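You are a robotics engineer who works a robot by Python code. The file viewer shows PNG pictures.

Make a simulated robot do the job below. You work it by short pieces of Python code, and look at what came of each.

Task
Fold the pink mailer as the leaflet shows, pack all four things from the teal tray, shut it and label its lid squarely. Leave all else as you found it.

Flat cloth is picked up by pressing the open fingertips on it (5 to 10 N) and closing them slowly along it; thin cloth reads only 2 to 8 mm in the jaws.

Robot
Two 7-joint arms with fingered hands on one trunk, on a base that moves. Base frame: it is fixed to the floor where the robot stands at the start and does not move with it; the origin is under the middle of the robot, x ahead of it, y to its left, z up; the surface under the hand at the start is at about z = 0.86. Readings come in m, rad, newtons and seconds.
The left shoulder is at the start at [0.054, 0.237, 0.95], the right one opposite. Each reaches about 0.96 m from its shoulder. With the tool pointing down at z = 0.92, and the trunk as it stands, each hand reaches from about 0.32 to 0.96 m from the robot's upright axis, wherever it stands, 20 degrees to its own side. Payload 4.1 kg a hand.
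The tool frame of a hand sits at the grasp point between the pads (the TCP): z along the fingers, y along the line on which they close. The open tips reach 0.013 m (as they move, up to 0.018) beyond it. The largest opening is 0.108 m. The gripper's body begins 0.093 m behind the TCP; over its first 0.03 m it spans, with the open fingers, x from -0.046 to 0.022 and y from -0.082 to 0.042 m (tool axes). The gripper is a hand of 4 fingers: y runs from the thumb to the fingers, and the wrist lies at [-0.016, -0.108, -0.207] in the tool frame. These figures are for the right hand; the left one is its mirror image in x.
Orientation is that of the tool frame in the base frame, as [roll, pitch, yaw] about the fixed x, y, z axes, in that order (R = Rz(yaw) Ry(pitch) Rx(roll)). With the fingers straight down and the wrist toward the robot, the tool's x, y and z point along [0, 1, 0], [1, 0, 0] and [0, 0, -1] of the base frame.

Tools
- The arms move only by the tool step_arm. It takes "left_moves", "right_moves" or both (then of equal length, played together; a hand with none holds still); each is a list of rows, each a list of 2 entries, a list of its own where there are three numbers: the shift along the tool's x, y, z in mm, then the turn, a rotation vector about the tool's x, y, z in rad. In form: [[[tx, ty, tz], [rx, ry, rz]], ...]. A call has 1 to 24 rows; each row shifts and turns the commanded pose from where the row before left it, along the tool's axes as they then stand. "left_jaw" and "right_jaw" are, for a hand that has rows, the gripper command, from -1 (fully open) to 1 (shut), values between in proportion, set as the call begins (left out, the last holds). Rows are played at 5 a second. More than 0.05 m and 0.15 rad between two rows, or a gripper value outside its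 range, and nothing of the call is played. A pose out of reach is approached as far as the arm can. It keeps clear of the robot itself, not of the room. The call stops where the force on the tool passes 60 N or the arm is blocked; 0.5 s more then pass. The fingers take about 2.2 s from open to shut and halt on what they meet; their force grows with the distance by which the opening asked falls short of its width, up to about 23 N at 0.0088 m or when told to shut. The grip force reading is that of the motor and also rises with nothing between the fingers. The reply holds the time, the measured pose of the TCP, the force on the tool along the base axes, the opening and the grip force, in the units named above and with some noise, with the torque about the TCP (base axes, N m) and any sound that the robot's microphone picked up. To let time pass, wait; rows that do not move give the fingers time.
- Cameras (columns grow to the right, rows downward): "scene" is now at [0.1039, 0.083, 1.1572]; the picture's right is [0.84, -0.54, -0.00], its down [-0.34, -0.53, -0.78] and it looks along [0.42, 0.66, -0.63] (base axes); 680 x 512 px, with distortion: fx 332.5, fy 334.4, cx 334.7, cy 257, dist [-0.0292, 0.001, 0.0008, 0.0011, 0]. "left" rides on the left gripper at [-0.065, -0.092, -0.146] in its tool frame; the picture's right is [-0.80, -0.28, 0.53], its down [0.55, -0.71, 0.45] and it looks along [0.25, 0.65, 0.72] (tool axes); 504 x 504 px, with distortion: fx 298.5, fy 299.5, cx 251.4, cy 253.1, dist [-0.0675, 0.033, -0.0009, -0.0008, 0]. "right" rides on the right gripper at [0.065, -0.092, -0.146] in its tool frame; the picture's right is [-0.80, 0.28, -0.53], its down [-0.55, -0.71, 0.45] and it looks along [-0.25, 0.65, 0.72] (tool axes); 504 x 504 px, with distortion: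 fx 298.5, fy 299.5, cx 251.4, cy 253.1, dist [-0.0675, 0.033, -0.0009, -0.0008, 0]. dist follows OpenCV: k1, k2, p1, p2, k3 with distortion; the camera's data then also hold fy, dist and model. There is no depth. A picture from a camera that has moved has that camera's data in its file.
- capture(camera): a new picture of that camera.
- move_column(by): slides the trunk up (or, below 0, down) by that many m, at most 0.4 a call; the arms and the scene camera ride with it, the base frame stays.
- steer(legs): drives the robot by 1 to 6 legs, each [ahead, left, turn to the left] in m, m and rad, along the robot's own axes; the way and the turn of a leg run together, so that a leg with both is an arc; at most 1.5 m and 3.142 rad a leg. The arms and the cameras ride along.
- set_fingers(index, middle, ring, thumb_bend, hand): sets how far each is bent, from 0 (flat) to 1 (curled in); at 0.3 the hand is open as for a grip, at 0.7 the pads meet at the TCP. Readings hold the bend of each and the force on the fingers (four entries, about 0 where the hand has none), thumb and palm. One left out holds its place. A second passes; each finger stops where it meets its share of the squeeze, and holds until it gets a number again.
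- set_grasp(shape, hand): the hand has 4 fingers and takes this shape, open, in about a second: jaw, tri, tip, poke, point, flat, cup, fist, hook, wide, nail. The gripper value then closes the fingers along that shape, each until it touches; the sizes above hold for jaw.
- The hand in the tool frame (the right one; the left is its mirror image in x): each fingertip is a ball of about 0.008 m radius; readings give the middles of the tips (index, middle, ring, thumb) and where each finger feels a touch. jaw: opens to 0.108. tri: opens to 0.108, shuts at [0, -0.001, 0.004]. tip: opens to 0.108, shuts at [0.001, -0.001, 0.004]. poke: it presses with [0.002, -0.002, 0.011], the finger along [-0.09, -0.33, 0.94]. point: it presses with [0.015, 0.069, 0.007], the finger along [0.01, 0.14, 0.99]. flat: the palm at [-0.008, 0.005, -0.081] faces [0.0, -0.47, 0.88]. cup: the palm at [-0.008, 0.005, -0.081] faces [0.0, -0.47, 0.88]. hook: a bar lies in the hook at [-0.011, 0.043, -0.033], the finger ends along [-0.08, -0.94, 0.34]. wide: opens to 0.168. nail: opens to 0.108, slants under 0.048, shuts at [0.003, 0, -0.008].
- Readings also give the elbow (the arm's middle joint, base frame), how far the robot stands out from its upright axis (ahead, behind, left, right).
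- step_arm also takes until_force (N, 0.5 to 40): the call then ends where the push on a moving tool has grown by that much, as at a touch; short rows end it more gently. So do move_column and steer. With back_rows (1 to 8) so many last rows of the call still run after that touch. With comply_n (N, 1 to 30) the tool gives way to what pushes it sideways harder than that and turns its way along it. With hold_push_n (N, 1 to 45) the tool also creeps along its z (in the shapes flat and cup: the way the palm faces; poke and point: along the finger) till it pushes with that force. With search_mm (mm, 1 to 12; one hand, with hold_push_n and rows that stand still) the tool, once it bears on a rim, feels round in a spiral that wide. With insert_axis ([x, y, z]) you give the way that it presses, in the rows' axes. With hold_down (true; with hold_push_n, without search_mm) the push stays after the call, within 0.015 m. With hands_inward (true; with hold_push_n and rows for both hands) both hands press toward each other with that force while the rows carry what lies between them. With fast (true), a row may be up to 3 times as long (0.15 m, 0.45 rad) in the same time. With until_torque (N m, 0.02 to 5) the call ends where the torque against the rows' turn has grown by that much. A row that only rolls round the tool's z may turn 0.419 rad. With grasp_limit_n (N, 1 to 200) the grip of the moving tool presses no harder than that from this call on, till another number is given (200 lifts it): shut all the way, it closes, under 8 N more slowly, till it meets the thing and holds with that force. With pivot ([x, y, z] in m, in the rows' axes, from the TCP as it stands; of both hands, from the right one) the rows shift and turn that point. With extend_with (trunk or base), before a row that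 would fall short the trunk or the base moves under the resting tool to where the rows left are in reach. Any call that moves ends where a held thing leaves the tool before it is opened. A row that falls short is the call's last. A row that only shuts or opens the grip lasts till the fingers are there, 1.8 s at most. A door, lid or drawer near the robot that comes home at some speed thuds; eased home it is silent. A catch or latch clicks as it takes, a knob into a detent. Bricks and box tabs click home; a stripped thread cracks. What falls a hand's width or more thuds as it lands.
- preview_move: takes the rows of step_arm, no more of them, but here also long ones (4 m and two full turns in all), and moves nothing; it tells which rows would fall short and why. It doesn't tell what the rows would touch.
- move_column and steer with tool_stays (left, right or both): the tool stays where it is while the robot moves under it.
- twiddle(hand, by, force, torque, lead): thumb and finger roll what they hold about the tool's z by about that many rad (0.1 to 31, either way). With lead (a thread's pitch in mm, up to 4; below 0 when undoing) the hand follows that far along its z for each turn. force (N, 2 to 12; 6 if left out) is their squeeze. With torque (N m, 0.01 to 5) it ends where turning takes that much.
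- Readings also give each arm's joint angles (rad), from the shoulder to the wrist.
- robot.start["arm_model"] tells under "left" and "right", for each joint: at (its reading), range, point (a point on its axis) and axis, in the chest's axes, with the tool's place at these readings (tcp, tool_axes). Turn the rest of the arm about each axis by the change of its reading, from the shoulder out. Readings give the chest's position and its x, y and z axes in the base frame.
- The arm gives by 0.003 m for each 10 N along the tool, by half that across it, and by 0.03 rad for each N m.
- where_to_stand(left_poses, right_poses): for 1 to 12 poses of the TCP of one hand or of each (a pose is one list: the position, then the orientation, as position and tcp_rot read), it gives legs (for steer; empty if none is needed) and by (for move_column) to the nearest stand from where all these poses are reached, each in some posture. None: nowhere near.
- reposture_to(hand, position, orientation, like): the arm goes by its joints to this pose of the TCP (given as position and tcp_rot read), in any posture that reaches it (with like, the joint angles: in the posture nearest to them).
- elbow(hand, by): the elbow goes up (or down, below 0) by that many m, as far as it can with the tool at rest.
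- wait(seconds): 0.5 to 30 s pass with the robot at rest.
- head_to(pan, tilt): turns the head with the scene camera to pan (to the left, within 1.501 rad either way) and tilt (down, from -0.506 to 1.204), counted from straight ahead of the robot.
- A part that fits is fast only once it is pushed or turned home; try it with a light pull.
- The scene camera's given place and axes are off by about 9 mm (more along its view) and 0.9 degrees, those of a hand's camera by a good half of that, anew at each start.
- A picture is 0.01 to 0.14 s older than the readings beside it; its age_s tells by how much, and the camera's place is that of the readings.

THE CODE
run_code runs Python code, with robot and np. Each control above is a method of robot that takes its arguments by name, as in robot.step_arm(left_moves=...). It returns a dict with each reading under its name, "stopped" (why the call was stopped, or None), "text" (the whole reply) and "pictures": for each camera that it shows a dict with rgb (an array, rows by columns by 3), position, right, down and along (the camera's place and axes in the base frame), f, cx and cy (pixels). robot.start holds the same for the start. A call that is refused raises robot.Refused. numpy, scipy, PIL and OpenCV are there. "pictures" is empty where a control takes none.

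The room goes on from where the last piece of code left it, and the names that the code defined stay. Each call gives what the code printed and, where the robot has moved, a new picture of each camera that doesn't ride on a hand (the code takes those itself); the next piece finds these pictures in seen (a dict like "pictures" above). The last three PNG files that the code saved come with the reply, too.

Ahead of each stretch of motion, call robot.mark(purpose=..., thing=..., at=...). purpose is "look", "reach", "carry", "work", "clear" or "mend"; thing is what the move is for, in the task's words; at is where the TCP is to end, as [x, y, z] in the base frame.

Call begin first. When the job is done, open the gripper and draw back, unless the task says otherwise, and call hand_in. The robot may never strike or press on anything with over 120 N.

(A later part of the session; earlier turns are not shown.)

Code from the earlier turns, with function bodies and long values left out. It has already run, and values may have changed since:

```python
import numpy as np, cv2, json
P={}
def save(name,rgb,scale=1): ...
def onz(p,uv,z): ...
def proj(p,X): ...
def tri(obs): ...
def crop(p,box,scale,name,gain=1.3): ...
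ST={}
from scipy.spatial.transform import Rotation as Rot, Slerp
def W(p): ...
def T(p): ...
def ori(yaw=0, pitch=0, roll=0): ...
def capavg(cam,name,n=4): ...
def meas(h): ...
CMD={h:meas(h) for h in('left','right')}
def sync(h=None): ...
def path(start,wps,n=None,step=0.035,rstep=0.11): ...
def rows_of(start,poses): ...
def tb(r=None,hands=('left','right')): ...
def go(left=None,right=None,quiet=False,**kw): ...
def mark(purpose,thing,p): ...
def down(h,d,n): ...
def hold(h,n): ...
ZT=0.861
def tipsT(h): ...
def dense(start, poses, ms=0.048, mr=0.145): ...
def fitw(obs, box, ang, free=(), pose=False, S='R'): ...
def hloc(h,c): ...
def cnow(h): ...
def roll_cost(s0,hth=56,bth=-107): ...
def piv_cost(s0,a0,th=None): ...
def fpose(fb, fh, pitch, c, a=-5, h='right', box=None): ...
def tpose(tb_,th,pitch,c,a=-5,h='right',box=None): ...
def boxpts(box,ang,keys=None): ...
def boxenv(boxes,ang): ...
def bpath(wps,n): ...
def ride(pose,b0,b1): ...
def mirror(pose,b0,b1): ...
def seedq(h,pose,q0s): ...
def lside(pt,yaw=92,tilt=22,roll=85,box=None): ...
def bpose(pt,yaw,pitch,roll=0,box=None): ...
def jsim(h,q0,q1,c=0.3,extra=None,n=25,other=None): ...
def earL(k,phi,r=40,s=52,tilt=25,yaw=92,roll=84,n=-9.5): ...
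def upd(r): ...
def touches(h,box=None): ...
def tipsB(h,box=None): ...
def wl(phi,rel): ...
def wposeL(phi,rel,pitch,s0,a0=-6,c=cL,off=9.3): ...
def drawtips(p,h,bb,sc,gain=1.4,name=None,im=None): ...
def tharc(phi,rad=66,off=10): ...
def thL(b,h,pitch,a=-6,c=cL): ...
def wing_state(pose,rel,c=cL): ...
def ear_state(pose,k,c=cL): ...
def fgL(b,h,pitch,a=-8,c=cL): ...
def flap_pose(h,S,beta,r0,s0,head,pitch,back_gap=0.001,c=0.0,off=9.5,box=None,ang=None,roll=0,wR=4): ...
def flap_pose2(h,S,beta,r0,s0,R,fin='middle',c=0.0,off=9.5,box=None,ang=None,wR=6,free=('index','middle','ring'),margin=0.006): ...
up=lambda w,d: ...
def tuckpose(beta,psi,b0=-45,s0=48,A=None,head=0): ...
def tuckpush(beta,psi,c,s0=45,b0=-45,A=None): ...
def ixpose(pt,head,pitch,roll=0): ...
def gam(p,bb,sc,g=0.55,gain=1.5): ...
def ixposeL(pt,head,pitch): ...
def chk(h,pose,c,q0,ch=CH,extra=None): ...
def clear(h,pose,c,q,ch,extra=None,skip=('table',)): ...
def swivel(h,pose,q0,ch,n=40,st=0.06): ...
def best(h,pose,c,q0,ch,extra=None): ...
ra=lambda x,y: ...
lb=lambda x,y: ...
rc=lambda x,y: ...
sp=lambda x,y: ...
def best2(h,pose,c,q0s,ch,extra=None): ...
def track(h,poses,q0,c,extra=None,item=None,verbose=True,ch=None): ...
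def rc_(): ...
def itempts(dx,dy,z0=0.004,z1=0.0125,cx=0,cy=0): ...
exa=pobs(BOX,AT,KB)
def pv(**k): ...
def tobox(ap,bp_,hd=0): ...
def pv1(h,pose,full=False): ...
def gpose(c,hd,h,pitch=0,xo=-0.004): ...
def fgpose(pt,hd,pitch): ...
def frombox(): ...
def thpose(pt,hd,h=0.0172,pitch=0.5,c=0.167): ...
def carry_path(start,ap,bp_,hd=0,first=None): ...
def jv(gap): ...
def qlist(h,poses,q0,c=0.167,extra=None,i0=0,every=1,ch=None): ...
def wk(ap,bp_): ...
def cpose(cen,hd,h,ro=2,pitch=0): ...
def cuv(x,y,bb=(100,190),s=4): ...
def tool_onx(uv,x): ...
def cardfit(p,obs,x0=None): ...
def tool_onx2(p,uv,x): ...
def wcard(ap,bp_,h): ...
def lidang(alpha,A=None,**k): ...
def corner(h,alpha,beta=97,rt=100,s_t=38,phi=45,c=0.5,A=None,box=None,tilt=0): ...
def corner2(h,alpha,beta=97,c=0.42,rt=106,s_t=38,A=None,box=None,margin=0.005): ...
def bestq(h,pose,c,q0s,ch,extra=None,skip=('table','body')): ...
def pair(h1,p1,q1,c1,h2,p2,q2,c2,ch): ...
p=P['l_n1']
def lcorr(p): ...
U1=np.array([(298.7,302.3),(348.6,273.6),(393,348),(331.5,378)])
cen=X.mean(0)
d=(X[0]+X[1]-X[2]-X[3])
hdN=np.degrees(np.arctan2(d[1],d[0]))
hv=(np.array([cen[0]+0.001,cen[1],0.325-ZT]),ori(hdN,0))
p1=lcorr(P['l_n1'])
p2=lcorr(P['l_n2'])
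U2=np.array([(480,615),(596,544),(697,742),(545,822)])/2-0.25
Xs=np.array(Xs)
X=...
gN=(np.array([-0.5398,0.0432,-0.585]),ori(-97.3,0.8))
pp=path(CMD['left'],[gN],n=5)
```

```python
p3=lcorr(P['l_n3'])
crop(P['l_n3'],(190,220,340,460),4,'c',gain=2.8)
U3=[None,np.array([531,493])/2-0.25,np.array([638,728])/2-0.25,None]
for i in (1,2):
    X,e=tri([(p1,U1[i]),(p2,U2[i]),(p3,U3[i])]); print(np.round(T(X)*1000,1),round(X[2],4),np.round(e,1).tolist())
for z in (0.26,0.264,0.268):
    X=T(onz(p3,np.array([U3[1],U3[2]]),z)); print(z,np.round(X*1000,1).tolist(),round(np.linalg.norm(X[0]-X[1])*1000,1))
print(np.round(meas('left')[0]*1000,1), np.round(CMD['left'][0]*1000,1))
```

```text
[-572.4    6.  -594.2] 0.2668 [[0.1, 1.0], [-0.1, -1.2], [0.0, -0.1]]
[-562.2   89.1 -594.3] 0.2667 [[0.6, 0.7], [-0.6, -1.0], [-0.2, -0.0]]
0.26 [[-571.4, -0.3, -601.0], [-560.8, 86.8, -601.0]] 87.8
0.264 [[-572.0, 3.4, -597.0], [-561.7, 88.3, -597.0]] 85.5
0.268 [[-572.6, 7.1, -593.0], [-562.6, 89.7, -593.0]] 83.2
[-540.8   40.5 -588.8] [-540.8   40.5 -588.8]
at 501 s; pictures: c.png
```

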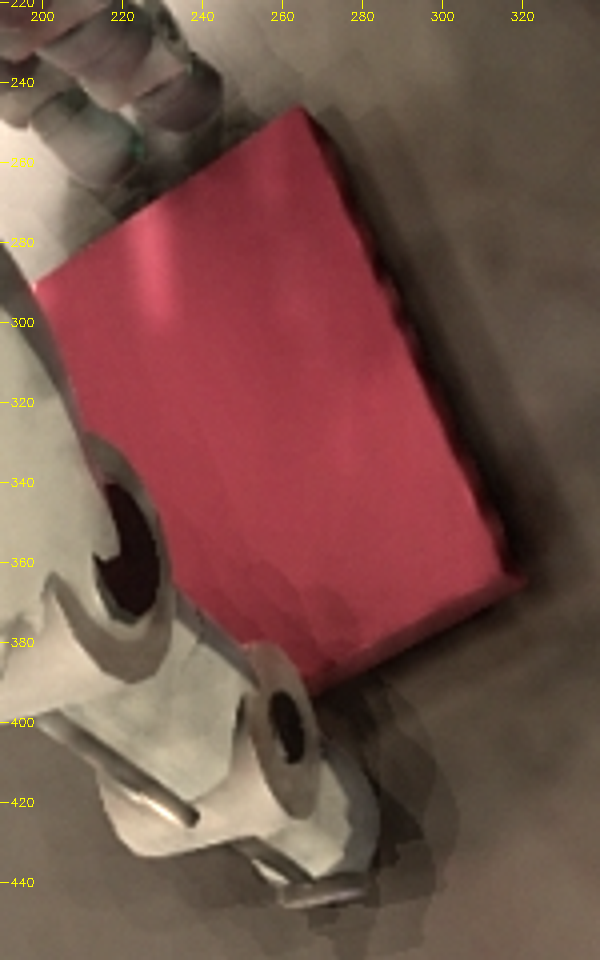

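```python
r=go(left=hold('left',5),left_jaw=jv(0.072),grasp_limit_n=3)
print(np.round(tipsT('left')*1000,1)[[0,1,3]].tolist(),ST['left_fingertips'],ST['left_touch'],ST['left_grasp_force'])
capavg('left','l_n4',4); crop(P['l_n4'],(170,220,340,460),4,'c',gain=2.8)
```

```text
t 503.0 stopped None ["left joints allow a turn about the tool's z of: [0.524, -0.175]"]
   left [-540.5   40.  -588.9] err [ 0.3 -0.4 -0.1] [-0.1  0.   0. ] F [-0.4 -0.6  2.2] M [0.02 0.   0.01] gap 0.0782 ff [1.4, 1.9, 0.0, 0.0, 3.1, 0.0] q [-0.21, 0.28, -1.36, 1.15, 0.5, -0.26, -0.88]
[[-555.3, -6.1, -592.3], [-538.0, -8.1, -592.9], [-529.3, 87.6, -591.4]] [[-0.0088, 0.0476, 0.0038], [0.0086, 0.0474, 0.0043], [0.0267, -0.0073, -0.065], [0.0051, -0.0486, 0.0021]] [[-0.0085, 0.0409, 0.0066], [0.0095, 0.0419, 0.0072], None, [0.005, -0.0428, 0.0075]] 2.5
at 503 s; pictures: scene, c.png
```

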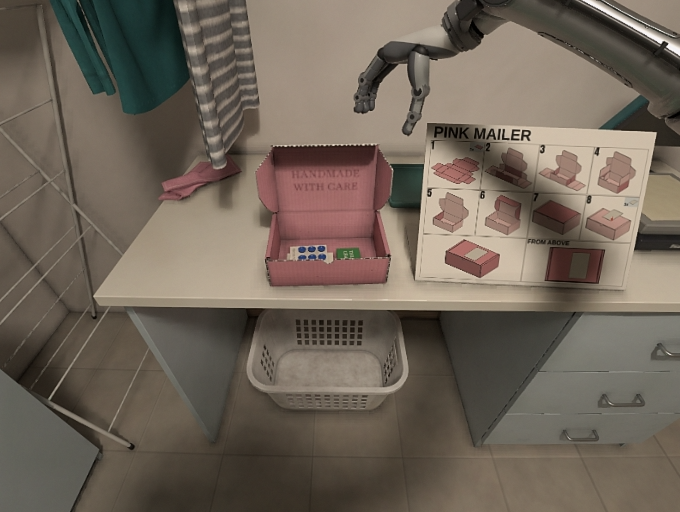

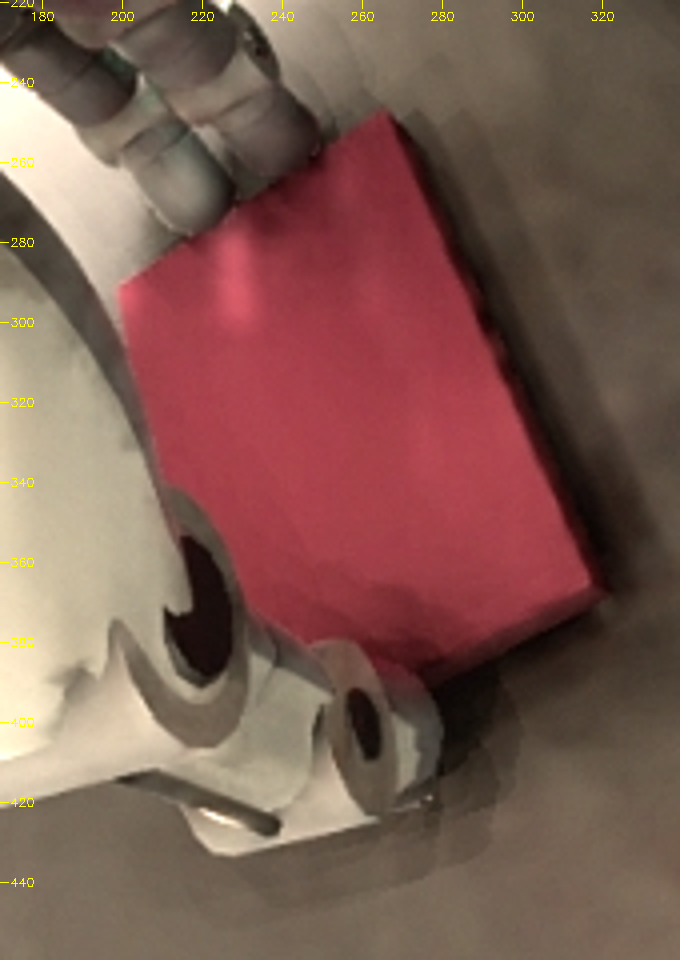

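```python
import re
def shortby(h,poses):
    t=robot.preview_move(**{h+'_moves':rows_of(CMD[h],poses)})['text'].split('\n')[0]
    if t.startswith('every row'): return 0.0,t
    m=re.search(r'short by ([0-9.]+) m',t); return (float(m.group(1)) if m else -1),t
p,R=CMD['left']
for dp in (-2,0,1,2,3):
    Rn=R@Rot.from_rotvec(np.radians([-dp,0,0])).as_matrix()
    s,t=shortby('left',[(p+[0,0,0.005],Rn),(p+[0,0,-0.012],Rn)]); print('pitch',dp,'lowest',round((-0.012+s)*1000,1),t[25:90])
for a_ in (-0.45,-0.36,-0.33,-0.32,-0.31,-0.30,-0.29,-0.28,-0.26):
    s,t=shortby('left',[(p+[0,0,0.02],R),(np.array([a_,0.03,p[2]+0.02]),R),(np.array([a_,0.03,p[2]-0.015]),R)]); print(a_,'lowest',round((-0.015+s)*1000,1),t[25:90])
```

```text
pitch -2 lowest 2.0 t: row 2 (row 2: the arm would meet the robot's body; short by 0.
pitch 0 lowest 0.0 t: row 2 (row 2: the arm would meet the robot's body; short by 0.
pitch 1 lowest 1.0 t: row 2 (row 2: the arm would meet the robot's body; short by 0.
pitch 2 lowest 2.0 t: row 2 (row 2: the arm would meet the robot's body; short by 0.
pitch 3 lowest 2.0 t: row 2 (row 2: the arm would meet the robot's body; short by 0.
-0.45 lowest 1.0 t: row 3 (row 3: the arm would meet the robot's body; short by 0.
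-0.36 lowest 1.0 t: row 3 (row 3: the arm would meet the robot's body; short by 0.
-0.33 lowest 1.0 t: row 3 (row 3: the arm would meet the robot's body; short by 0.
-0.32 lowest 1.0 t: row 3 (row 3: the arm would meet the robot's body; short by 0.
-0.31 lowest 1.0 t: row 3 (row 3: the arm would meet the robot's body; short by 0.
-0.3 lowest 1.0 t: row 3 (row 3: the arm would meet the robot's body; short by 0.
-0.29 lowest -1.0 t: row 3 (row 3: the arm would meet the robot's body; short by 0.
-0.28 lowest -1.0 t: row 3 (row 3: the arm would meet the robot's body; short by 0.
-0.26 lowest -15.0
at 503 s; pictures: scene
```

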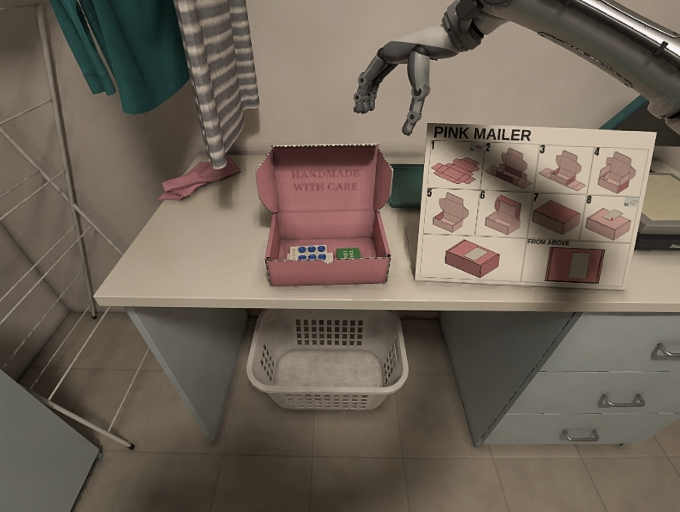

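```python
p,R=CMD['left']
mark('carry','needles box',bpose((-6,-10,35),-55,0)[0])
r=go(left=[(p+[0,0,z],R) for z in (0.0005,0.001,0.003,0.007,0.012,0.014)],grasp_limit_n=2)
print(ST['left_fingertips'],ST['left_touch'],ST['left_grasp_force'])
capavg('left','l_n5',4); t5=ST['time']
if not r['stopped']:
    r=robot.wait(seconds=3); upd(r); tb(r,('left',)); print(ST['left_fingertips'],ST['left_touch'],ST['left_grasp_force'])
capavg('left','l_n6',4)
def edgepos(p,pts):
    # sub-pixel place of the red outline along short probes
    from scipy.ndimage import map_coordinates
    im=p['rgb'].astype(float); red=im[...,0]-im[...,1]; out=[]
    for a_,b_ in pts:
        a_=np.array(a_,float); b_=np.array(b_,float); n=np.linalg.norm(b_-a_); s=np.linspace(0,1,200); d=(b_-a_)/n; t=np.array([-d[1],d[0]])
        v=np.mean([map_coordinates(red,((a_+k*t)[None]+s[:,None]*(b_-a_)[None]).T[::-1],order=1) for k in range(-4,5)],0)
        v=(v-v[-30:].mean())/(v[:30].mean()-v[-30:].mean()); out.append(v.mean()*n)
    return np.array(out)
PR=[((255,266),(248,250)),((212,295),(205,279)),((272,275),(287,268)),((303,350),(319,343)),((296,368),(304,388))]
for k in ('l_n4','l_n5','l_n6'): print(k,np.round(edgepos(P[k],PR),2))
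crop(P['l_n6'],(170,220,340,460),4,'c',gain=2.8)
```

```text
t 504.5 stopped stopped in row 6 (left hand): the held thing left the tool; the commanded pose is now the measured one ["left joints allow a turn about the tool's z of: [1.571, -0.175]", 'stopped in row 6 (left hand): the held thing left the tool; the commanded pose is now the measured one']
   left [-540.2   42.3 -581.4] err [ 0.5  1.8 -6.6] [-0.1  0.   0. ] F [ 0.1 -0.5 -0.9] M [0.   0.03 0.02] gap 0.0702 ff [0.0, 0.0, 0.0, 0.1, 0.0, 0.0] q [-0.22, 0.3, -1.35, 1.19, 0.48, -0.28, -0.87]
[[-0.009, 0.0417, 0.0038], [0.0083, 0.0427, 0.0041], [0.0274, -0.0071, -0.0619], [0.0053, -0.0424, 0.0036]] None 2.1
l_n4 [ 8.68 10.26  6.25  8.12  9.04]
l_n5 [ 3.38  3.09  9.28 11.75 15.16]
l_n6 [ 3.38  3.17  9.23 11.68 15.28]
at 504 s; pictures: scene, c.png
```

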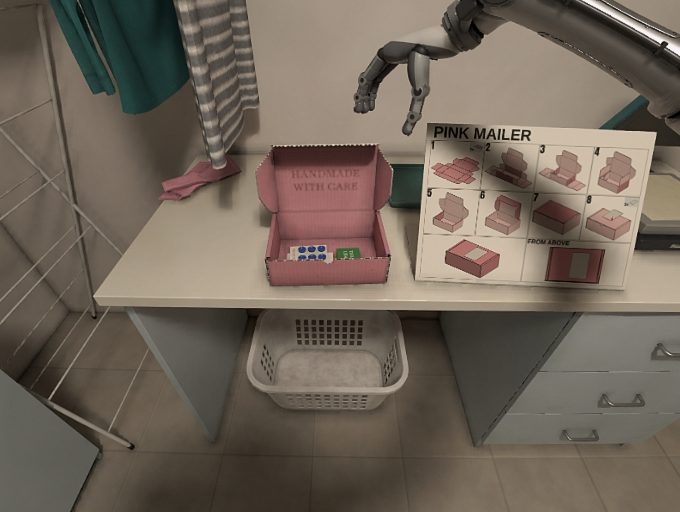

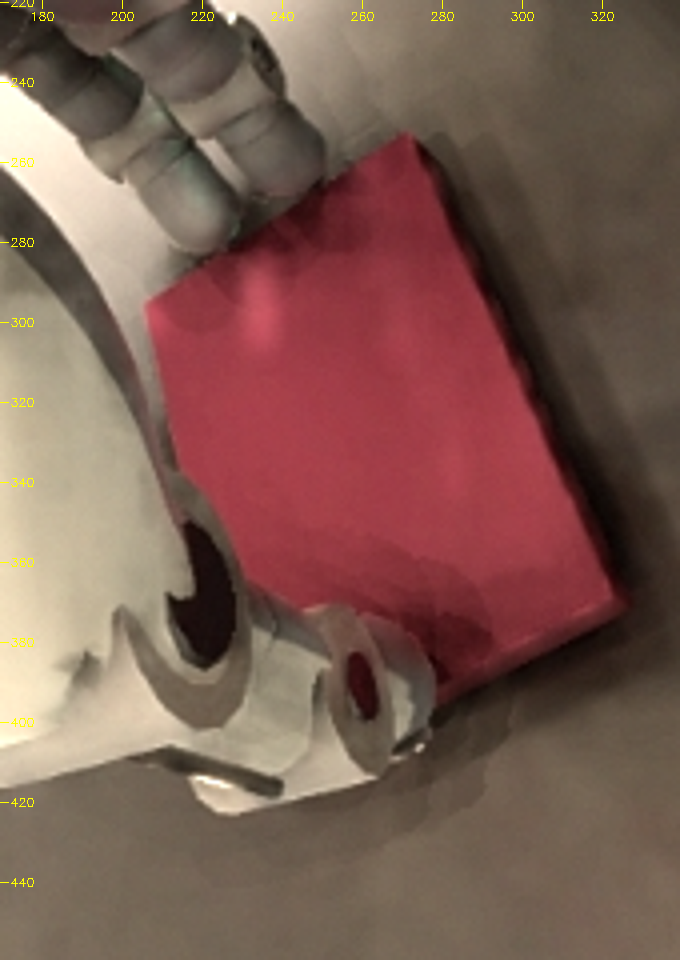

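```python
sync('left')
p6=lcorr(P['l_n6']); bb=(170,220)
U6=np.array([cuv(146,304,bb),cuv(411,131,bb),cuv(618,594,bb)])
X=T(onz(p6,U6,ZT-0.596)); print(np.round(X*1000,1).tolist(),np.round(np.linalg.norm(np.diff(X,axis=0),axis=1)*1000,1))
cenN=(X[0]+X[2])/2; dl_=X[1]-X[2]; hdL=np.degrees(np.arctan2(dl_[1],dl_[0])); print(np.round(cenN*1000,1),hdL)
RrL=Rot.from_rotvec(np.radians([0,-3,0])).as_matrix()
hd2=hdL-90+2
p,R=CMD['left']
hv1=(p+[0.003,0,0.022],R); hv2=(np.r_[cenN[:2],-0.572],ori(hd2,0.3)@RrL)
pp=path(CMD['left'],[hv1],n=2); pp2=dense(hv1,path(hv1,[(hv1[0]+[0.004,0,0.002],ori((hd2+hdL)/2,0)),hv2],n=12))
print(len(pp2)); print(pv(left=pp+pp2))
qL=np.array(ST['left_joint angles']); Q=track('left',pp+pp2,qL,0.4)
w0=(np.r_[cenN[:2],-0.595],hv2[1])
wU=[(w0[0]+[0.005,0,0.05],ori(hd2,0)),(w0[0]+[0.13,0.03,0.16],ori(-150,0)),(w0[0]+[0.31,0.04,0.36],ori(-100,0)),(np.array([-0.11,0.06,0.0]),ori(-66,0)),(np.array([-0.05,0.055,0.125]),ori(-56,0)),(np.array([0.03,0.048,0.15]),ori(-50,0)),bpose((-16,-8,112),-48,0),bpose((-6,-14,40),-45,0)]
up_=dense(w0,path(w0,wU,n=34)); print(len(up_))
Q2=track('left',up_,Q[-1],0.4,extra=exa,item=itempts(0.085,0.06,0,0.009)); print([float(round(q[3],2)) for q in Q2],[float(round(q[5],2)) for q in Q2])
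```

```text
[[-514.7, -2.8, -596.0], [-574.1, 5.6, -596.0], [-562.6, 89.3, -596.0]] [60.  84.5]
[-538.6   43.3 -596. ] -97.83891956304089
14
every row is in reach
True
  n 16 margin 0.40@15 q [ 0.29  0.   -2.    1.05  1.11 -0.98 -1.79] elbow [-0.41  0.23 -0.11] 
     body -158@8 index
34
  n 34 margin 0.09@21 q [ 1.06  0.6  -0.89  1.84  0.92 -1.31  0.56] elbow [-0.15  0.39  0.14] 
     table 27@33 index | body -154@0 palm | lid 19@33 ring | tuck 18@29 palm | back 20@33 ring | outR 57@33 index | topR 50@33 index | inR 50@33 index | front 36@33 thumb | item:lid 39@32  | item:back 31@33  | item:outR 50@33  | item:topR 47@31  | item:inR 44@33  | item:front 19@33 
[1.04, 1.19, 1.31, 1.41, 1.5, 1.58, 1.65, 1.71, 1.78, 1.86, 1.93, 1.99, 2.06, 2.12, 2.18, 2.23, 2.28, 2.33, 2.37, 2.4, 2.42, 2.42, 2.41, 2.39, 2.36, 2.3, 2.2, 2.09, 2.0, 1.91, 1.88, 1.87, 1.85, 1.84] [-0.97, -1.0, -1.02, -1.02, -1.02, -1.02, -1.02, -1.01, -1.0, -1.0, -1.0, -1.0, -1.01, -1.02, -1.04, -1.07, -1.11, -1.17, -1.23, -1.3, -1.37, -1.43, -1.48, -1.52, -1.54, -1.54, -1.53, -1.51, -1.47, -1.43, -1.4, -1.37, -1.33, -1.31]
at 504 s; pictures: scene
```

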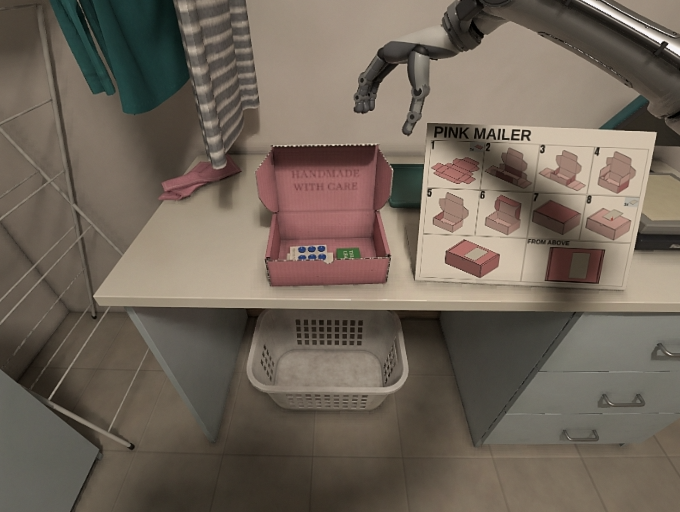

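```python
mark('mend','needles box (grip anew)',w0[0])
r=go(left=pp)
r=robot.set_grasp(shape='nail',hand='left'); upd(r)
r=go(left=pp2,left_jaw=jv(0.056),grasp_limit_n=1.5)
print(np.round(tipsT('left')*1000,1)[[0,3]].tolist(),ST['left_fingertips'],ST['left_bend'],ST['left_grasp_force'])
capavg('left','l_n7',5); crop(P['l_n7'],(150,200,400,460),4,'c',gain=2.5)
```

```text
t 505.4 stopped None ["left joints allow a turn about the tool's z of: [1.92, -0.175]"]
   left [-537.2   43.  -560.6] err [-0.   0.7 -1.2] [ 0.1 -0.  -0. ] F [-0.2  0.4 -0.8] M [-0.01 -0.03  0.  ] gap 0.0715 ff [0.0, 0.1, 0.0, 0.1, 0.1, 0.0] q [-0.25, 0.33, -1.32, 1.3, 0.42, -0.35, -0.84]
t 509.5 stopped None ["left joints allow a turn about the tool's z of: [0.175, -1.745]"]
   left [-538.    43.9 -571.9] err [0.6 0.6 0.1] [-0.  -0.2  0. ] F [ 0.2 -0.5  0.1] M [-0.01 -0.02 -0.02] gap 0.056 ff [0.1, 0.0, 0.1, 0.0, 0.1, 0.0] q [0.34, -0.01, -2.09, 1.07, 1.17, -0.92, -1.74]
[[-574.1, 47.2, -567.8], [-501.8, 37.4, -567.0]] [[0.0001, 0.0363, -0.0041], [0.0086, -0.004, -0.051], [0.0269, -0.0085, -0.0596], [0.0025, -0.0366, -0.0051]] [0.53, 0.93, 0.95, 0.36] 0.0
at 509 s; pictures: scene, c.png
```

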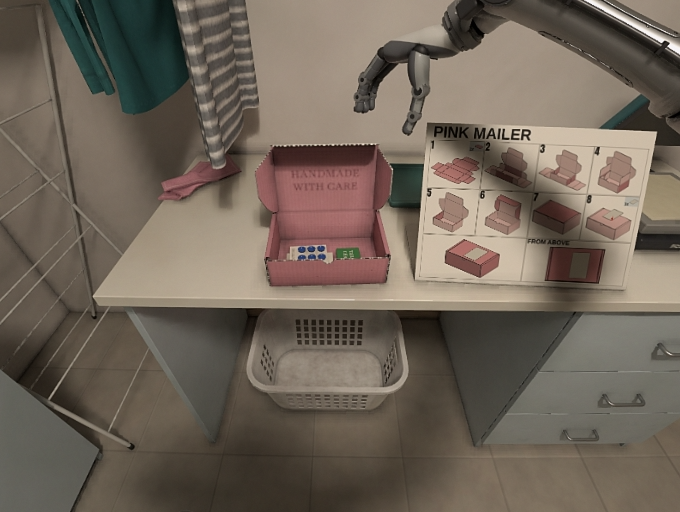

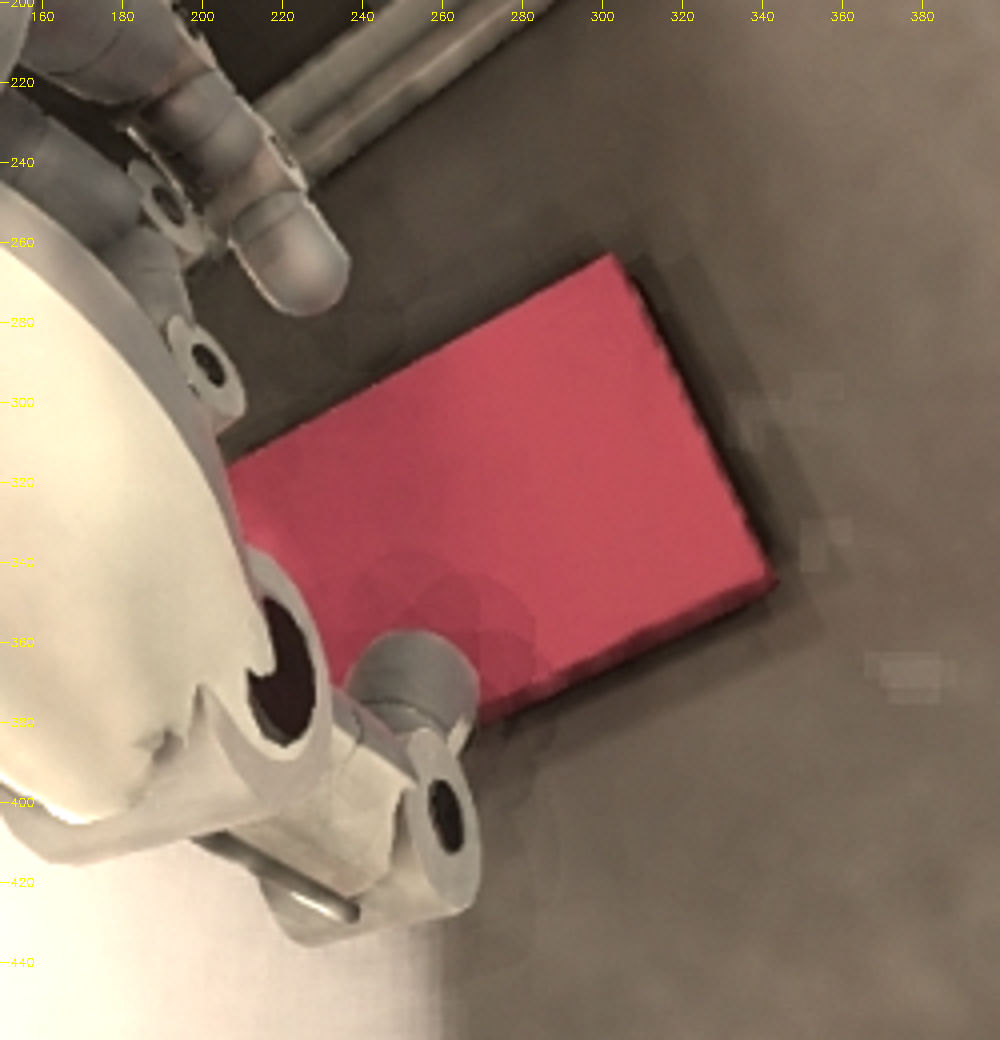

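```python
p7=lcorr(P['l_n7']); bb=(150,200); pm,Rm=meas('left')
X=T(onz(p7,np.array([cuv(611,252,bb),cuv(768,570,bb),cuv(228,468,bb)]),ZT-0.596)); print(np.round(X*1000,1).tolist(),np.round((X-pm)@Rm*1000,1).tolist(),round(np.linalg.norm(X[0]-X[1])*1000,1))
u=(X[2]-X[0])/np.linalg.norm(X[2]-X[0]); c2=(X[0]+X[1])/2+u*0.0425; print(np.round(c2*1000,1),np.degrees(np.arctan2(u[1],u[0])),np.round(cenN*1000,1))
cc=(c2+cenN)/2; R=CMD['left'][1]
gN=(np.r_[cc[:2],-0.592]-R@np.array([0.0025,0,0]),R)
pp=path(CMD['left'],[gN],n=4); print(np.round(gN[0]*1000,1),pv(left=pp+[up(gN,-0.004)]))
r=go(left=pp)
r=go(left=hold('left',5),hold_push_n=2)
print(np.round(tipsT('left')*1000,1)[[0,3]].tolist(),ST['left_fingertips'],ST['left_touch'])
```

```text
[[-558.1, 90.6, -596.0], [-498.2, 82.9, -596.0], [-568.8, 9.1, -596.0]] [[-43.1, 24.7, 26.4], [-41.6, -35.7, 26.2], [38.9, 27.1, 22.2]] 60.4
[-533.7   44.6 -596. ] -97.47171522275802 [-538.6   43.3 -596. ]
every row is in reach
[-535.9   46.4 -591.9] True
t 510.5 stopped None ["left joints allow a turn about the tool's z of: [0.0, -1.745]"]
   left [-534.8   45.4 -592.9] err [ 1.1 -1.  -1. ] [ 0.1 -0.1  0.1] F [ 0.1 -0.5 -0.3] M [ 0.01  0.03 -0.03] gap 0.056 ff [0.0, 0.0, 0.1, 0.0, 0.0, 0.0] q [0.27, -0.05, -2.02, 0.91, 1.17, -0.94, -1.87]
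t 511.9 stopped None ["left joints allow a turn about the tool's z of: [0.0, -1.745]"]
   left [-534.8   45.6 -593.8] err [ 1.1 -0.8 -1.9] [-0.  -0.1 -0. ] F [ 0.  -1.3 -0.5] M [ 0.02 -0.01  0.01] gap 0.056 ff [0.1, 0.0, 0.0, 0.0, 0.0, 0.1] q [0.27, -0.06, -2.02, 0.88, 1.18, -0.93, -1.89]
[[-570.9, 49.0, -589.6], [-498.7, 39.1, -588.9]] [[0.0001, 0.0363, -0.0041], [0.0086, -0.004, -0.051], [0.0269, -0.0085, -0.0596], [0.0025, -0.0366, -0.0051]] None
at 512 s; pictures: scene
```

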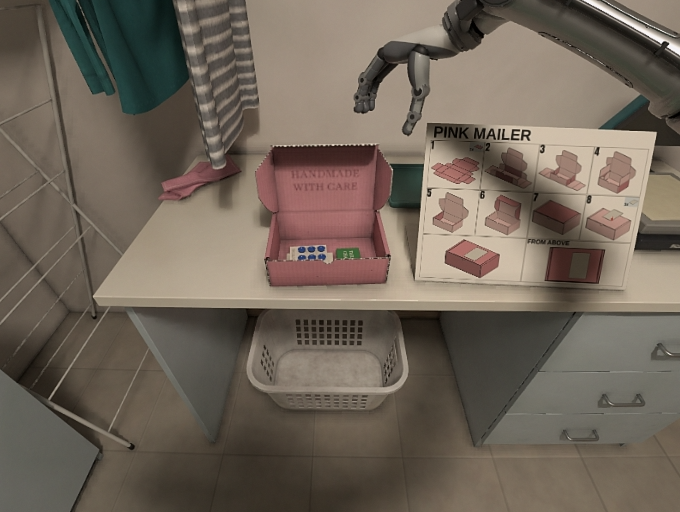

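```python
p,R=CMD['left']
r=go(left=[(p+[-0.001,0,0],R),(p+[-0.0014,0,-0.0005],R)]+[(p+[-0.0014,0,-0.0015],R)]*4,left_jaw=jv(0.0525),grasp_limit_n=3,hold_push_n=2.5)
print(np.round(tipsT('left')*1000,1)[[0,3]].tolist(),ST['left_fingertips'][0],ST['left_fingertips'][3],ST['left_touch'],ST['left_grasp_force'])
```

```text
t 512.8 stopped None ["left hand out of reach, approached as far as the arm can: row 2 (row 2: the arm would meet the robot's body; short by 0.0 m and 0.0 rad)", "left joints allow a turn about the tool's z of: [0.0, -0.698]"]
   left [-537.5   44.5 -595.6] err [-1.3 -1.2 -0.3] [0.  0.1 0. ] F [-0.1  0.   3.9] M [-0.02  0.04 -0.05] gap 0.0548 ff [2.3, 0.0, 0.0, 0.0, 1.4, 0.0] q [0.26, -0.06, -2.02, 0.87, 1.18, -0.93, -1.9]
[[-571.2, 47.2, -592.3], [-504.0, 38.6, -590.9]] [0.0005, 0.0338, -0.0032] [0.0022, -0.0339, -0.005] [[0.0001, 0.0297, 0.0007], None, None, [0.0025, -0.0299, 0.001]] 3.2
at 513 s; pictures: scene
```

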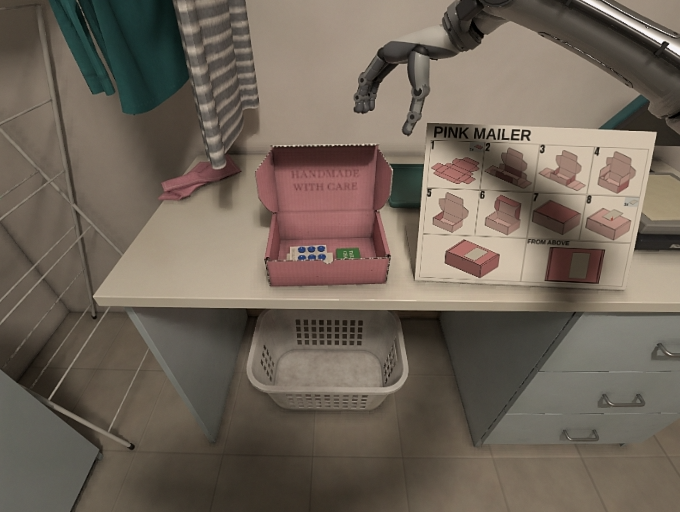

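```python
r=go(left=hold('left',4),left_jaw=jv(0.036),grasp_limit_n=4,hold_push_n=2)
print(np.round(tipsT('left')*1000,1)[[0,3]].tolist(),ST['left_fingertips'][0],ST['left_fingertips'][3],ST['left_touch'],ST['left_grasp_force'])
capavg('left','l_n8',4); crop(P['l_n8'],(150,200,400,460),4,'c',gain=2.5)
```

```text
t 513.8 stopped None ["left joints allow a turn about the tool's z of: [0.0, -1.745]"]
   left [-537.3   44.6 -596.1] err [ 0.3  0.1 -0.5] [-0.  -0.2 -0. ] F [-1.  -0.6  0.6] M [0.03 0.04 0.04] gap 0.0522 ff [3.0, 0.0, 0.0, 0.0, 2.6, 0.0] q [0.26, -0.06, -2.02, 0.87, 1.18, -0.93, -1.89]
[[-568.8, 47.6, -589.9], [-505.3, 38.3, -589.3]] [-0.0001, 0.0317, -0.0062] [0.0026, -0.0324, -0.007] [[0.0042, 0.0307, 0.0022], None, None, [0.0057, -0.03, 0.0017]] 4.5
at 514 s; pictures: scene, c.png
```

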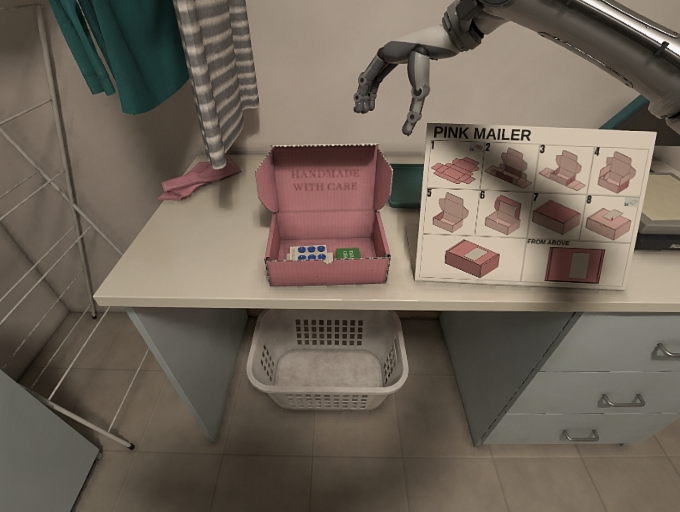

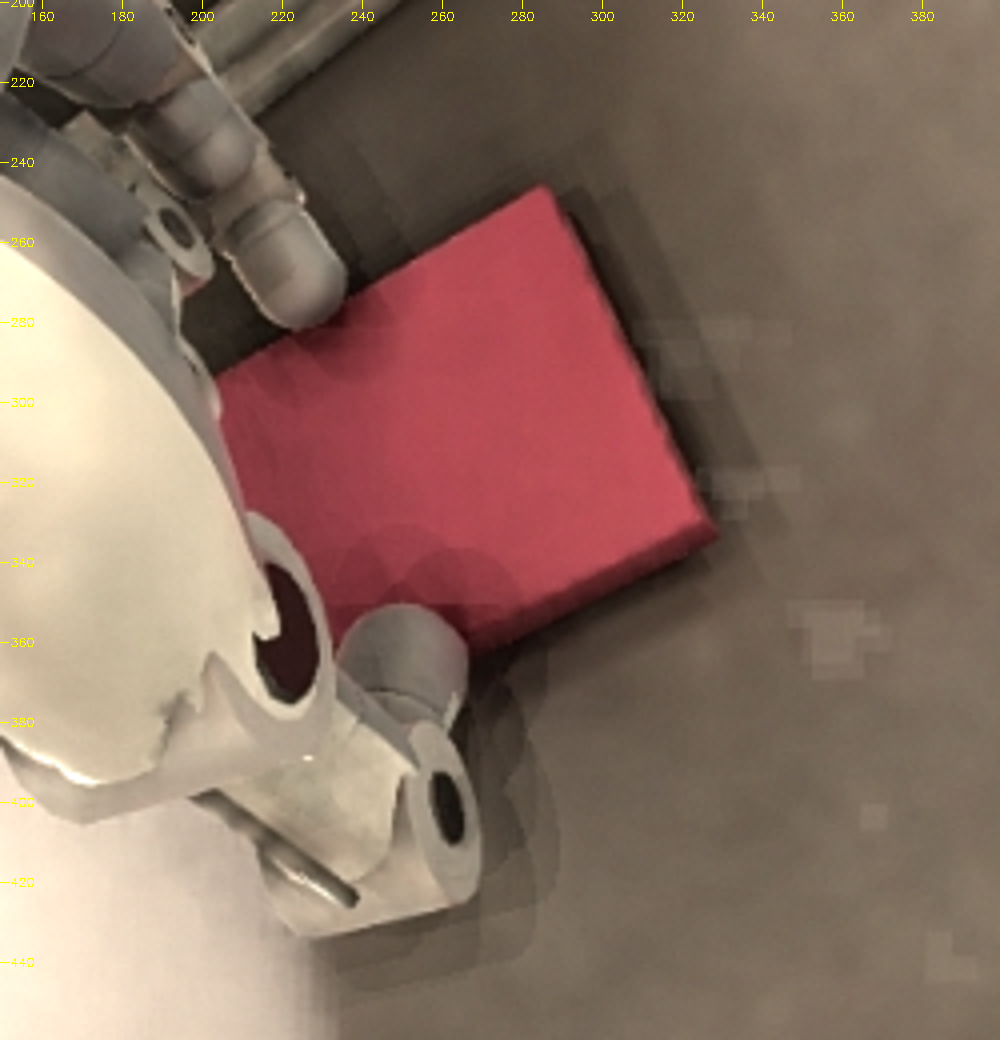

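```python
p,R=CMD['left']
mark('carry','needles box',bpose((-6,-14,30),-45,0)[0])
r=go(left=[(p+[0,0,z],R) for z in (0.002,0.006,0.012,0.018,0.022)])
print(ST['left_fingertips'][0],ST['left_fingertips'][3],ST['left_touch'],ST['left_grasp_force'])
capavg('left','l_n9',3)
if not r['stopped']:
    r=robot.wait(seconds=2); upd(r); print(ST['time'],ST['left_touch'],ST['left_mean force'])
capavg('left','l_n10',3)
PR=[((275,262),(268,246)),((210,298),(203,282)),((282,265),(298,258)),((311,318),(327,311)),((305,330),(314,352))]
for k in ('l_n8','l_n9','l_n10'): print(k,np.round(edgepos(P[k],PR),2))
crop(P['l_n10'],(150,200,400,460),4,'c',gain=2.5)
```

```text
t 515.1 stopped None ["left joints allow a turn about the tool's z of: [0.349, -1.745]"]
   left [-536.3   44.2 -573.2] err [ 0.9 -0.4  0.9] [ 0.   0.1 -0.1] F [ 0.6 -0.7 -0.5] M [0.01 0.01 0.04] gap 0.0522 ff [2.3, 0.0, 0.1, 0.1, 2.1, 0.0] q [0.27, 0.02, -1.96, 1.05, 1.07, -1.0, -1.8]
[-0.0001, 0.0317, -0.0062] [0.0026, -0.0324, -0.007] [[0.0061, 0.0296, 0.0028], None, None, [0.0075, -0.0302, 0.002]] 3.6
517.1 [[0.0054, 0.0297, 0.0017], None, None, [0.0084, -0.0299, 0.0017]] [0.13, -0.07, -0.09]
l_n8 [ 8.9   6.59 12.35  8.65 10.72]
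l_n9 [ 7.15  6.93 13.07  9.93 14.39]
l_n10 [ 6.09  7.16 13.75 10.22 16.27]
at 517 s; pictures: scene, c.png
```

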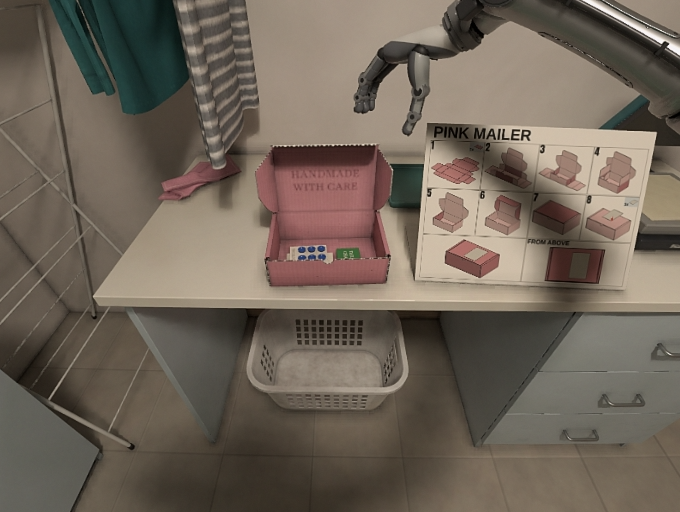

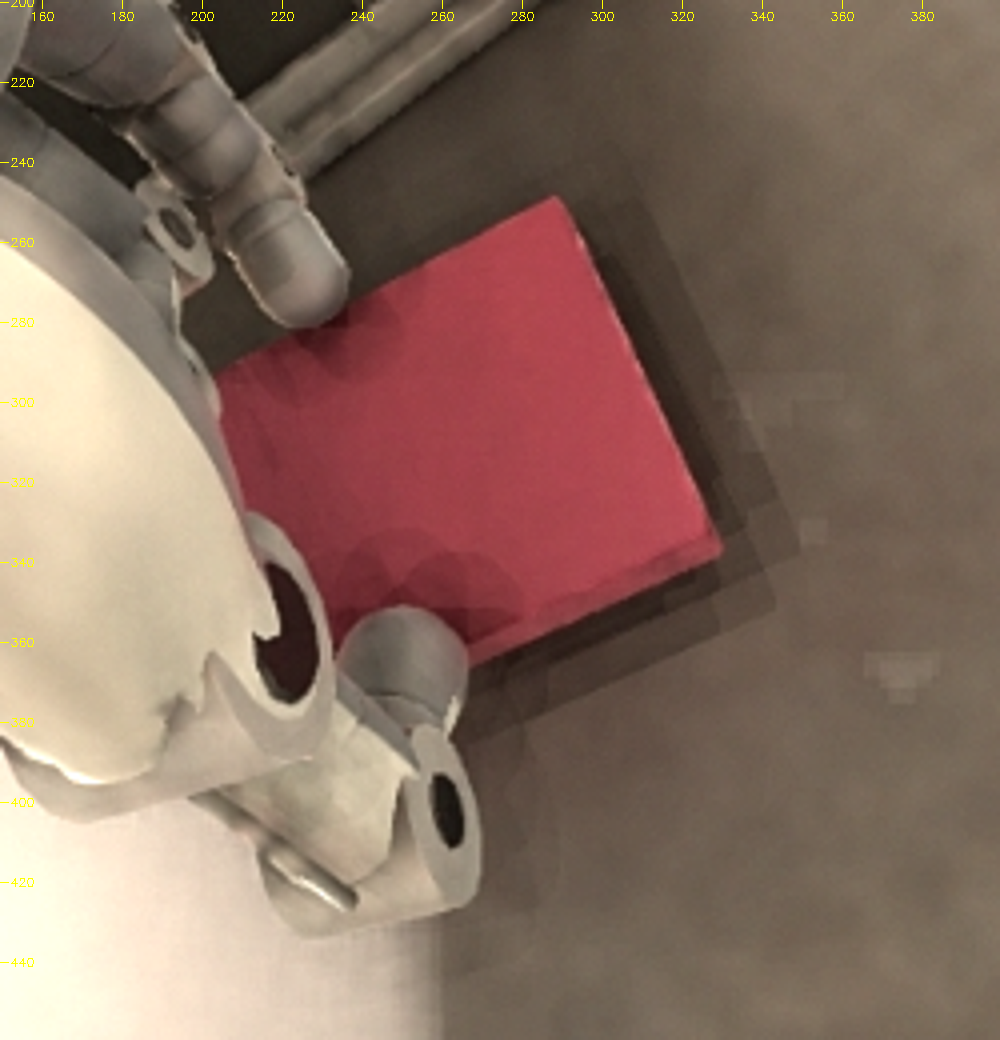

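```python
s0=CMD['left']; w0=(s0[0]-[0,0,0.022],s0[1])
wU=[(w0[0]+[0.03,0.005,0.07],ori(hd2+6,0)),(w0[0]+[0.13,0.03,0.16],ori(-150,0)),(w0[0]+[0.31,0.04,0.36],ori(-100,0)),(np.array([-0.115,0.06,0.0]),ori(-66,0)),(np.array([-0.05,0.055,0.13]),ori(-56,0)),(np.array([0.03,0.048,0.152]),ori(-50,0)),bpose((-15,-8,114),-48,0),bpose((-4,-14,60),-45,0),bpose((-4,-14,42),-45,0)]
up_=dense(s0,path(s0,wU,n=35)); print(len(up_))
if len(up_)<=48:
    k=16
    r=go(left=up_[:k]); print(ST['left_touch'])
    if not r['stopped'] and 'short' not in r['text']:
        r=go(left=up_[k:]); print(ST['left_touch'])
capavg('left','l_n11',2); capavg('right','r_n11',2)
save('a',P['l_n11']['rgb'],2); save('b',P['r_n11']['rgb'],2)
```

```text
35
t 520.8 stopped None ["left joints allow a turn about the tool's z of: [4.189, -2.094]"]
   left [-222.1   83.9 -231.7] err [ 2.4 -0.7  0. ] [-0.1  0.4  0. ] F [ 0.6  0.1 -0.5] M [-0.01 -0.04 -0.02] gap 0.052 ff [2.5, 0.1, 0.0, 0.1, 2.6, 0.1] q [0.4, 0.75, -1.12, 2.22, 0.94, -1.04, -0.45]
[[0.0056, 0.0296, 0.0021], None, None, [0.0082, -0.0304, 0.0019]]
t 525.7 stopped None ["left joints allow a turn about the tool's z of: [1.92, -2.094]"]
   left [100.1  34.5  39. ] err [ 3.6  0.5 -3. ] [0.1 0.3 0.1] F [ 0.2  0.1 -0.7] M [ 0.02  0.03 -0.01] gap 0.052 ff [2.4, 0.1, 0.1, 0.0, 2.5, 0.0] q [1.01, 0.53, -0.78, 1.82, 0.88, -1.4, 0.49]
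[[0.0053, 0.0298, 0.0018], None, None, [0.008, -0.0307, 0.0017]]
at 526 s; pictures: scene, a.png, b.png
```

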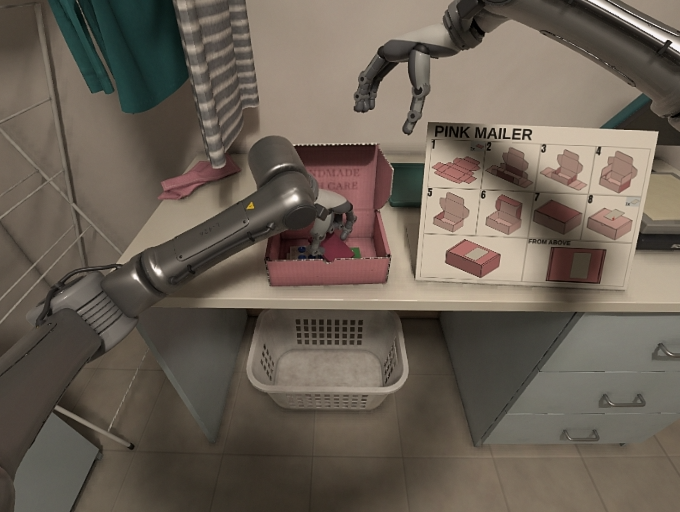

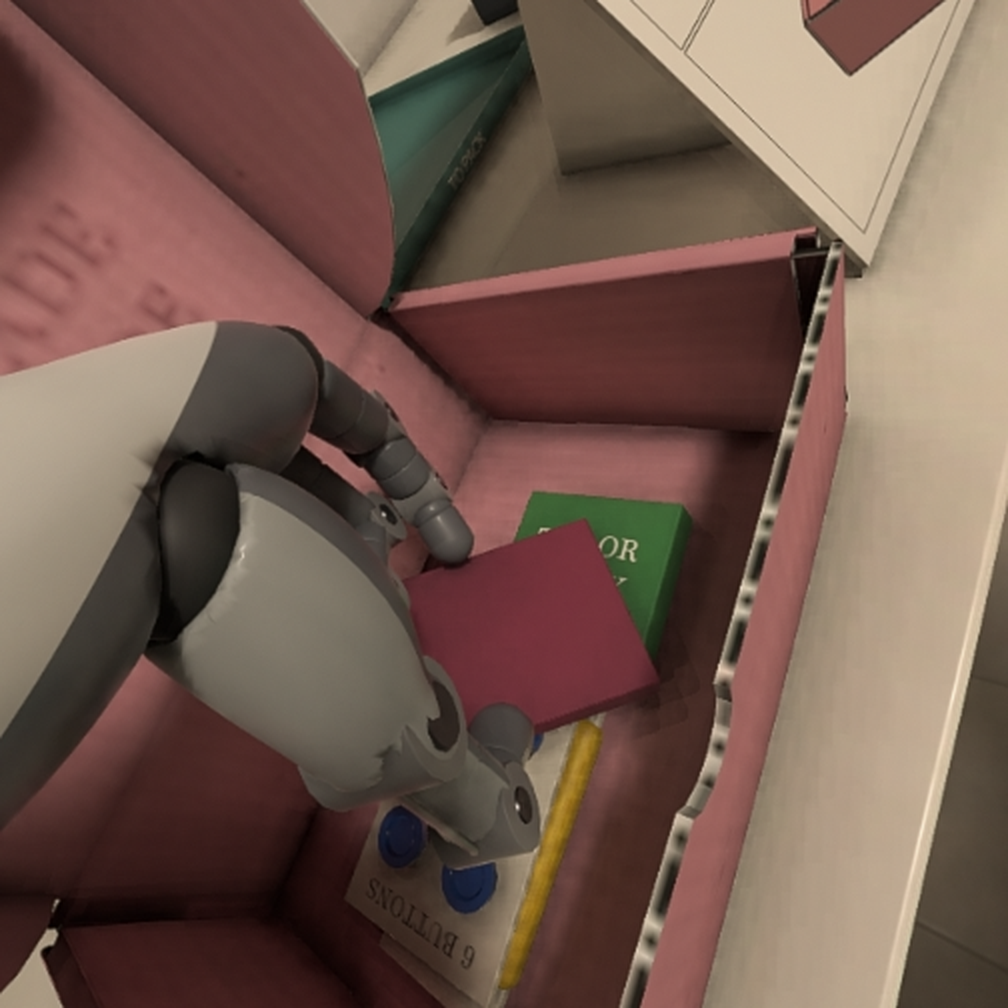

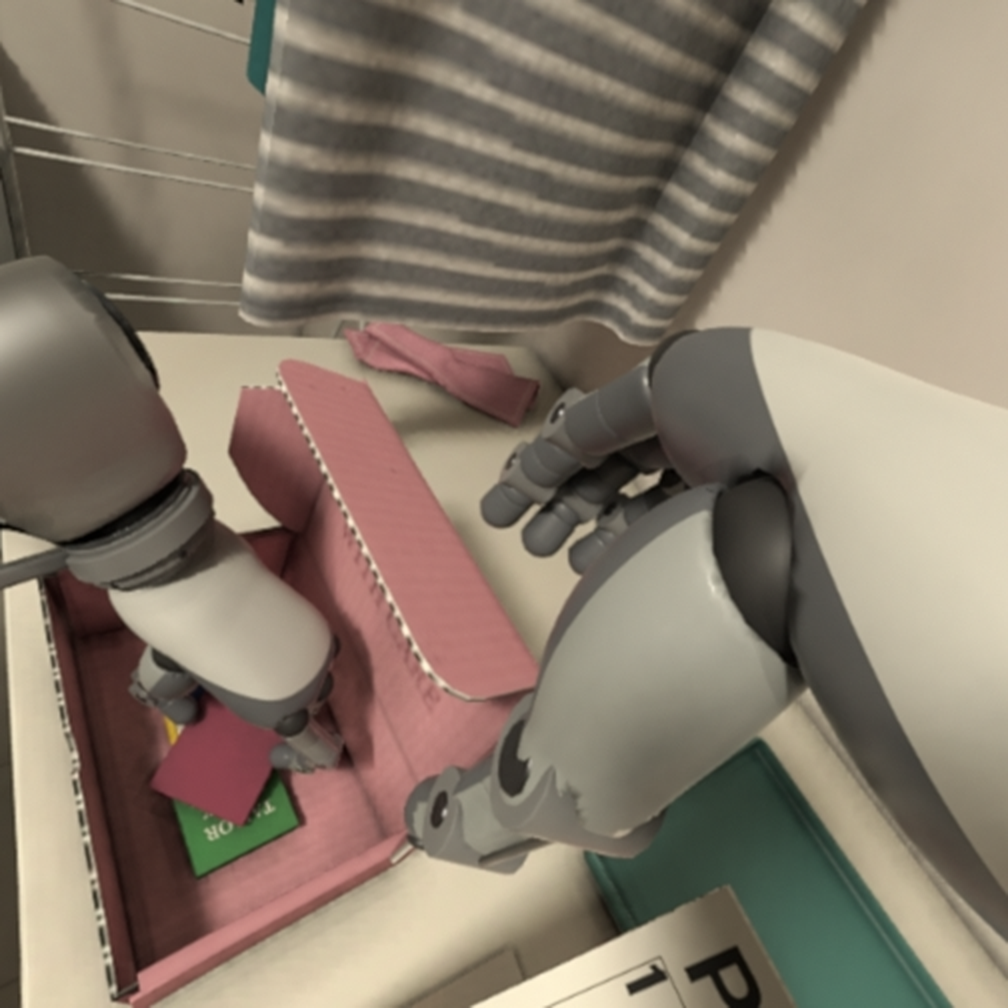

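```python
r=go(left=down('left',0.018,5),until_force=1.0)
sync('left'); p,R=CMD['left']
mark('clear','needles box',p+[0,0,0.03])
r=go(left=[(p+[0,0,z],R) for z in (0.0005,0.002,0.005,0.012,0.022)],left_jaw=jv(0.058),grasp_limit_n=1.5)
print(ST['left_fingertips'],ST['left_touch'])
capavg('left','l_n12',2); capavg('right','r_n12',2)
save('a',P['l_n12']['rgb'],2); save('b',P['r_n12']['rgb'],2)
```

```text
t 527.2 stopped stopped in row 5 (left hand): the force on the tool changed by as much as was asked; the commanded pose now lies on the row's line, as far along as the tool got ["left joints allow a turn about the tool's z of: [1.92, -2.094]", "stopped in row 5 (left hand): the force on the tool changed by as much as was asked; the commanded pose now lies on the row's line, as far along as the tool got"]
   left [100.1  34.7  28.8] err [3.7 0.7 4.8] [0.1 0.3 0.1] F [-0.5  0.3  0.1] M [-0.04  0.01 -0.02] gap 0.0519 ff [2.4, 0.0, 0.0, 0.1, 2.5, 0.1] q [0.99, 0.53, -0.8, 1.82, 0.86, -1.38, 0.49]
t 529.2 stopped None ["left joints allow a turn about the tool's z of: [1.92, -1.92]"]
   left [99.2 34.9 51.5] err [-1.   0.3  0.7] [0. 0. 0.] F [0.8 0.1 0.2] M [ 0.02  0.01 -0.02] gap 0.0585 ff [0.0, 0.0, 0.0, 0.0, 0.0, 0.1] q [1.03, 0.53, -0.78, 1.83, 0.89, -1.42, 0.5]
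[[-0.0003, 0.0357, -0.0018], [0.0096, -0.0043, -0.051], [0.0273, -0.0077, -0.0599], [0.0035, -0.0367, -0.0039]] None
at 529 s; pictures: scene, a.png, b.png
```

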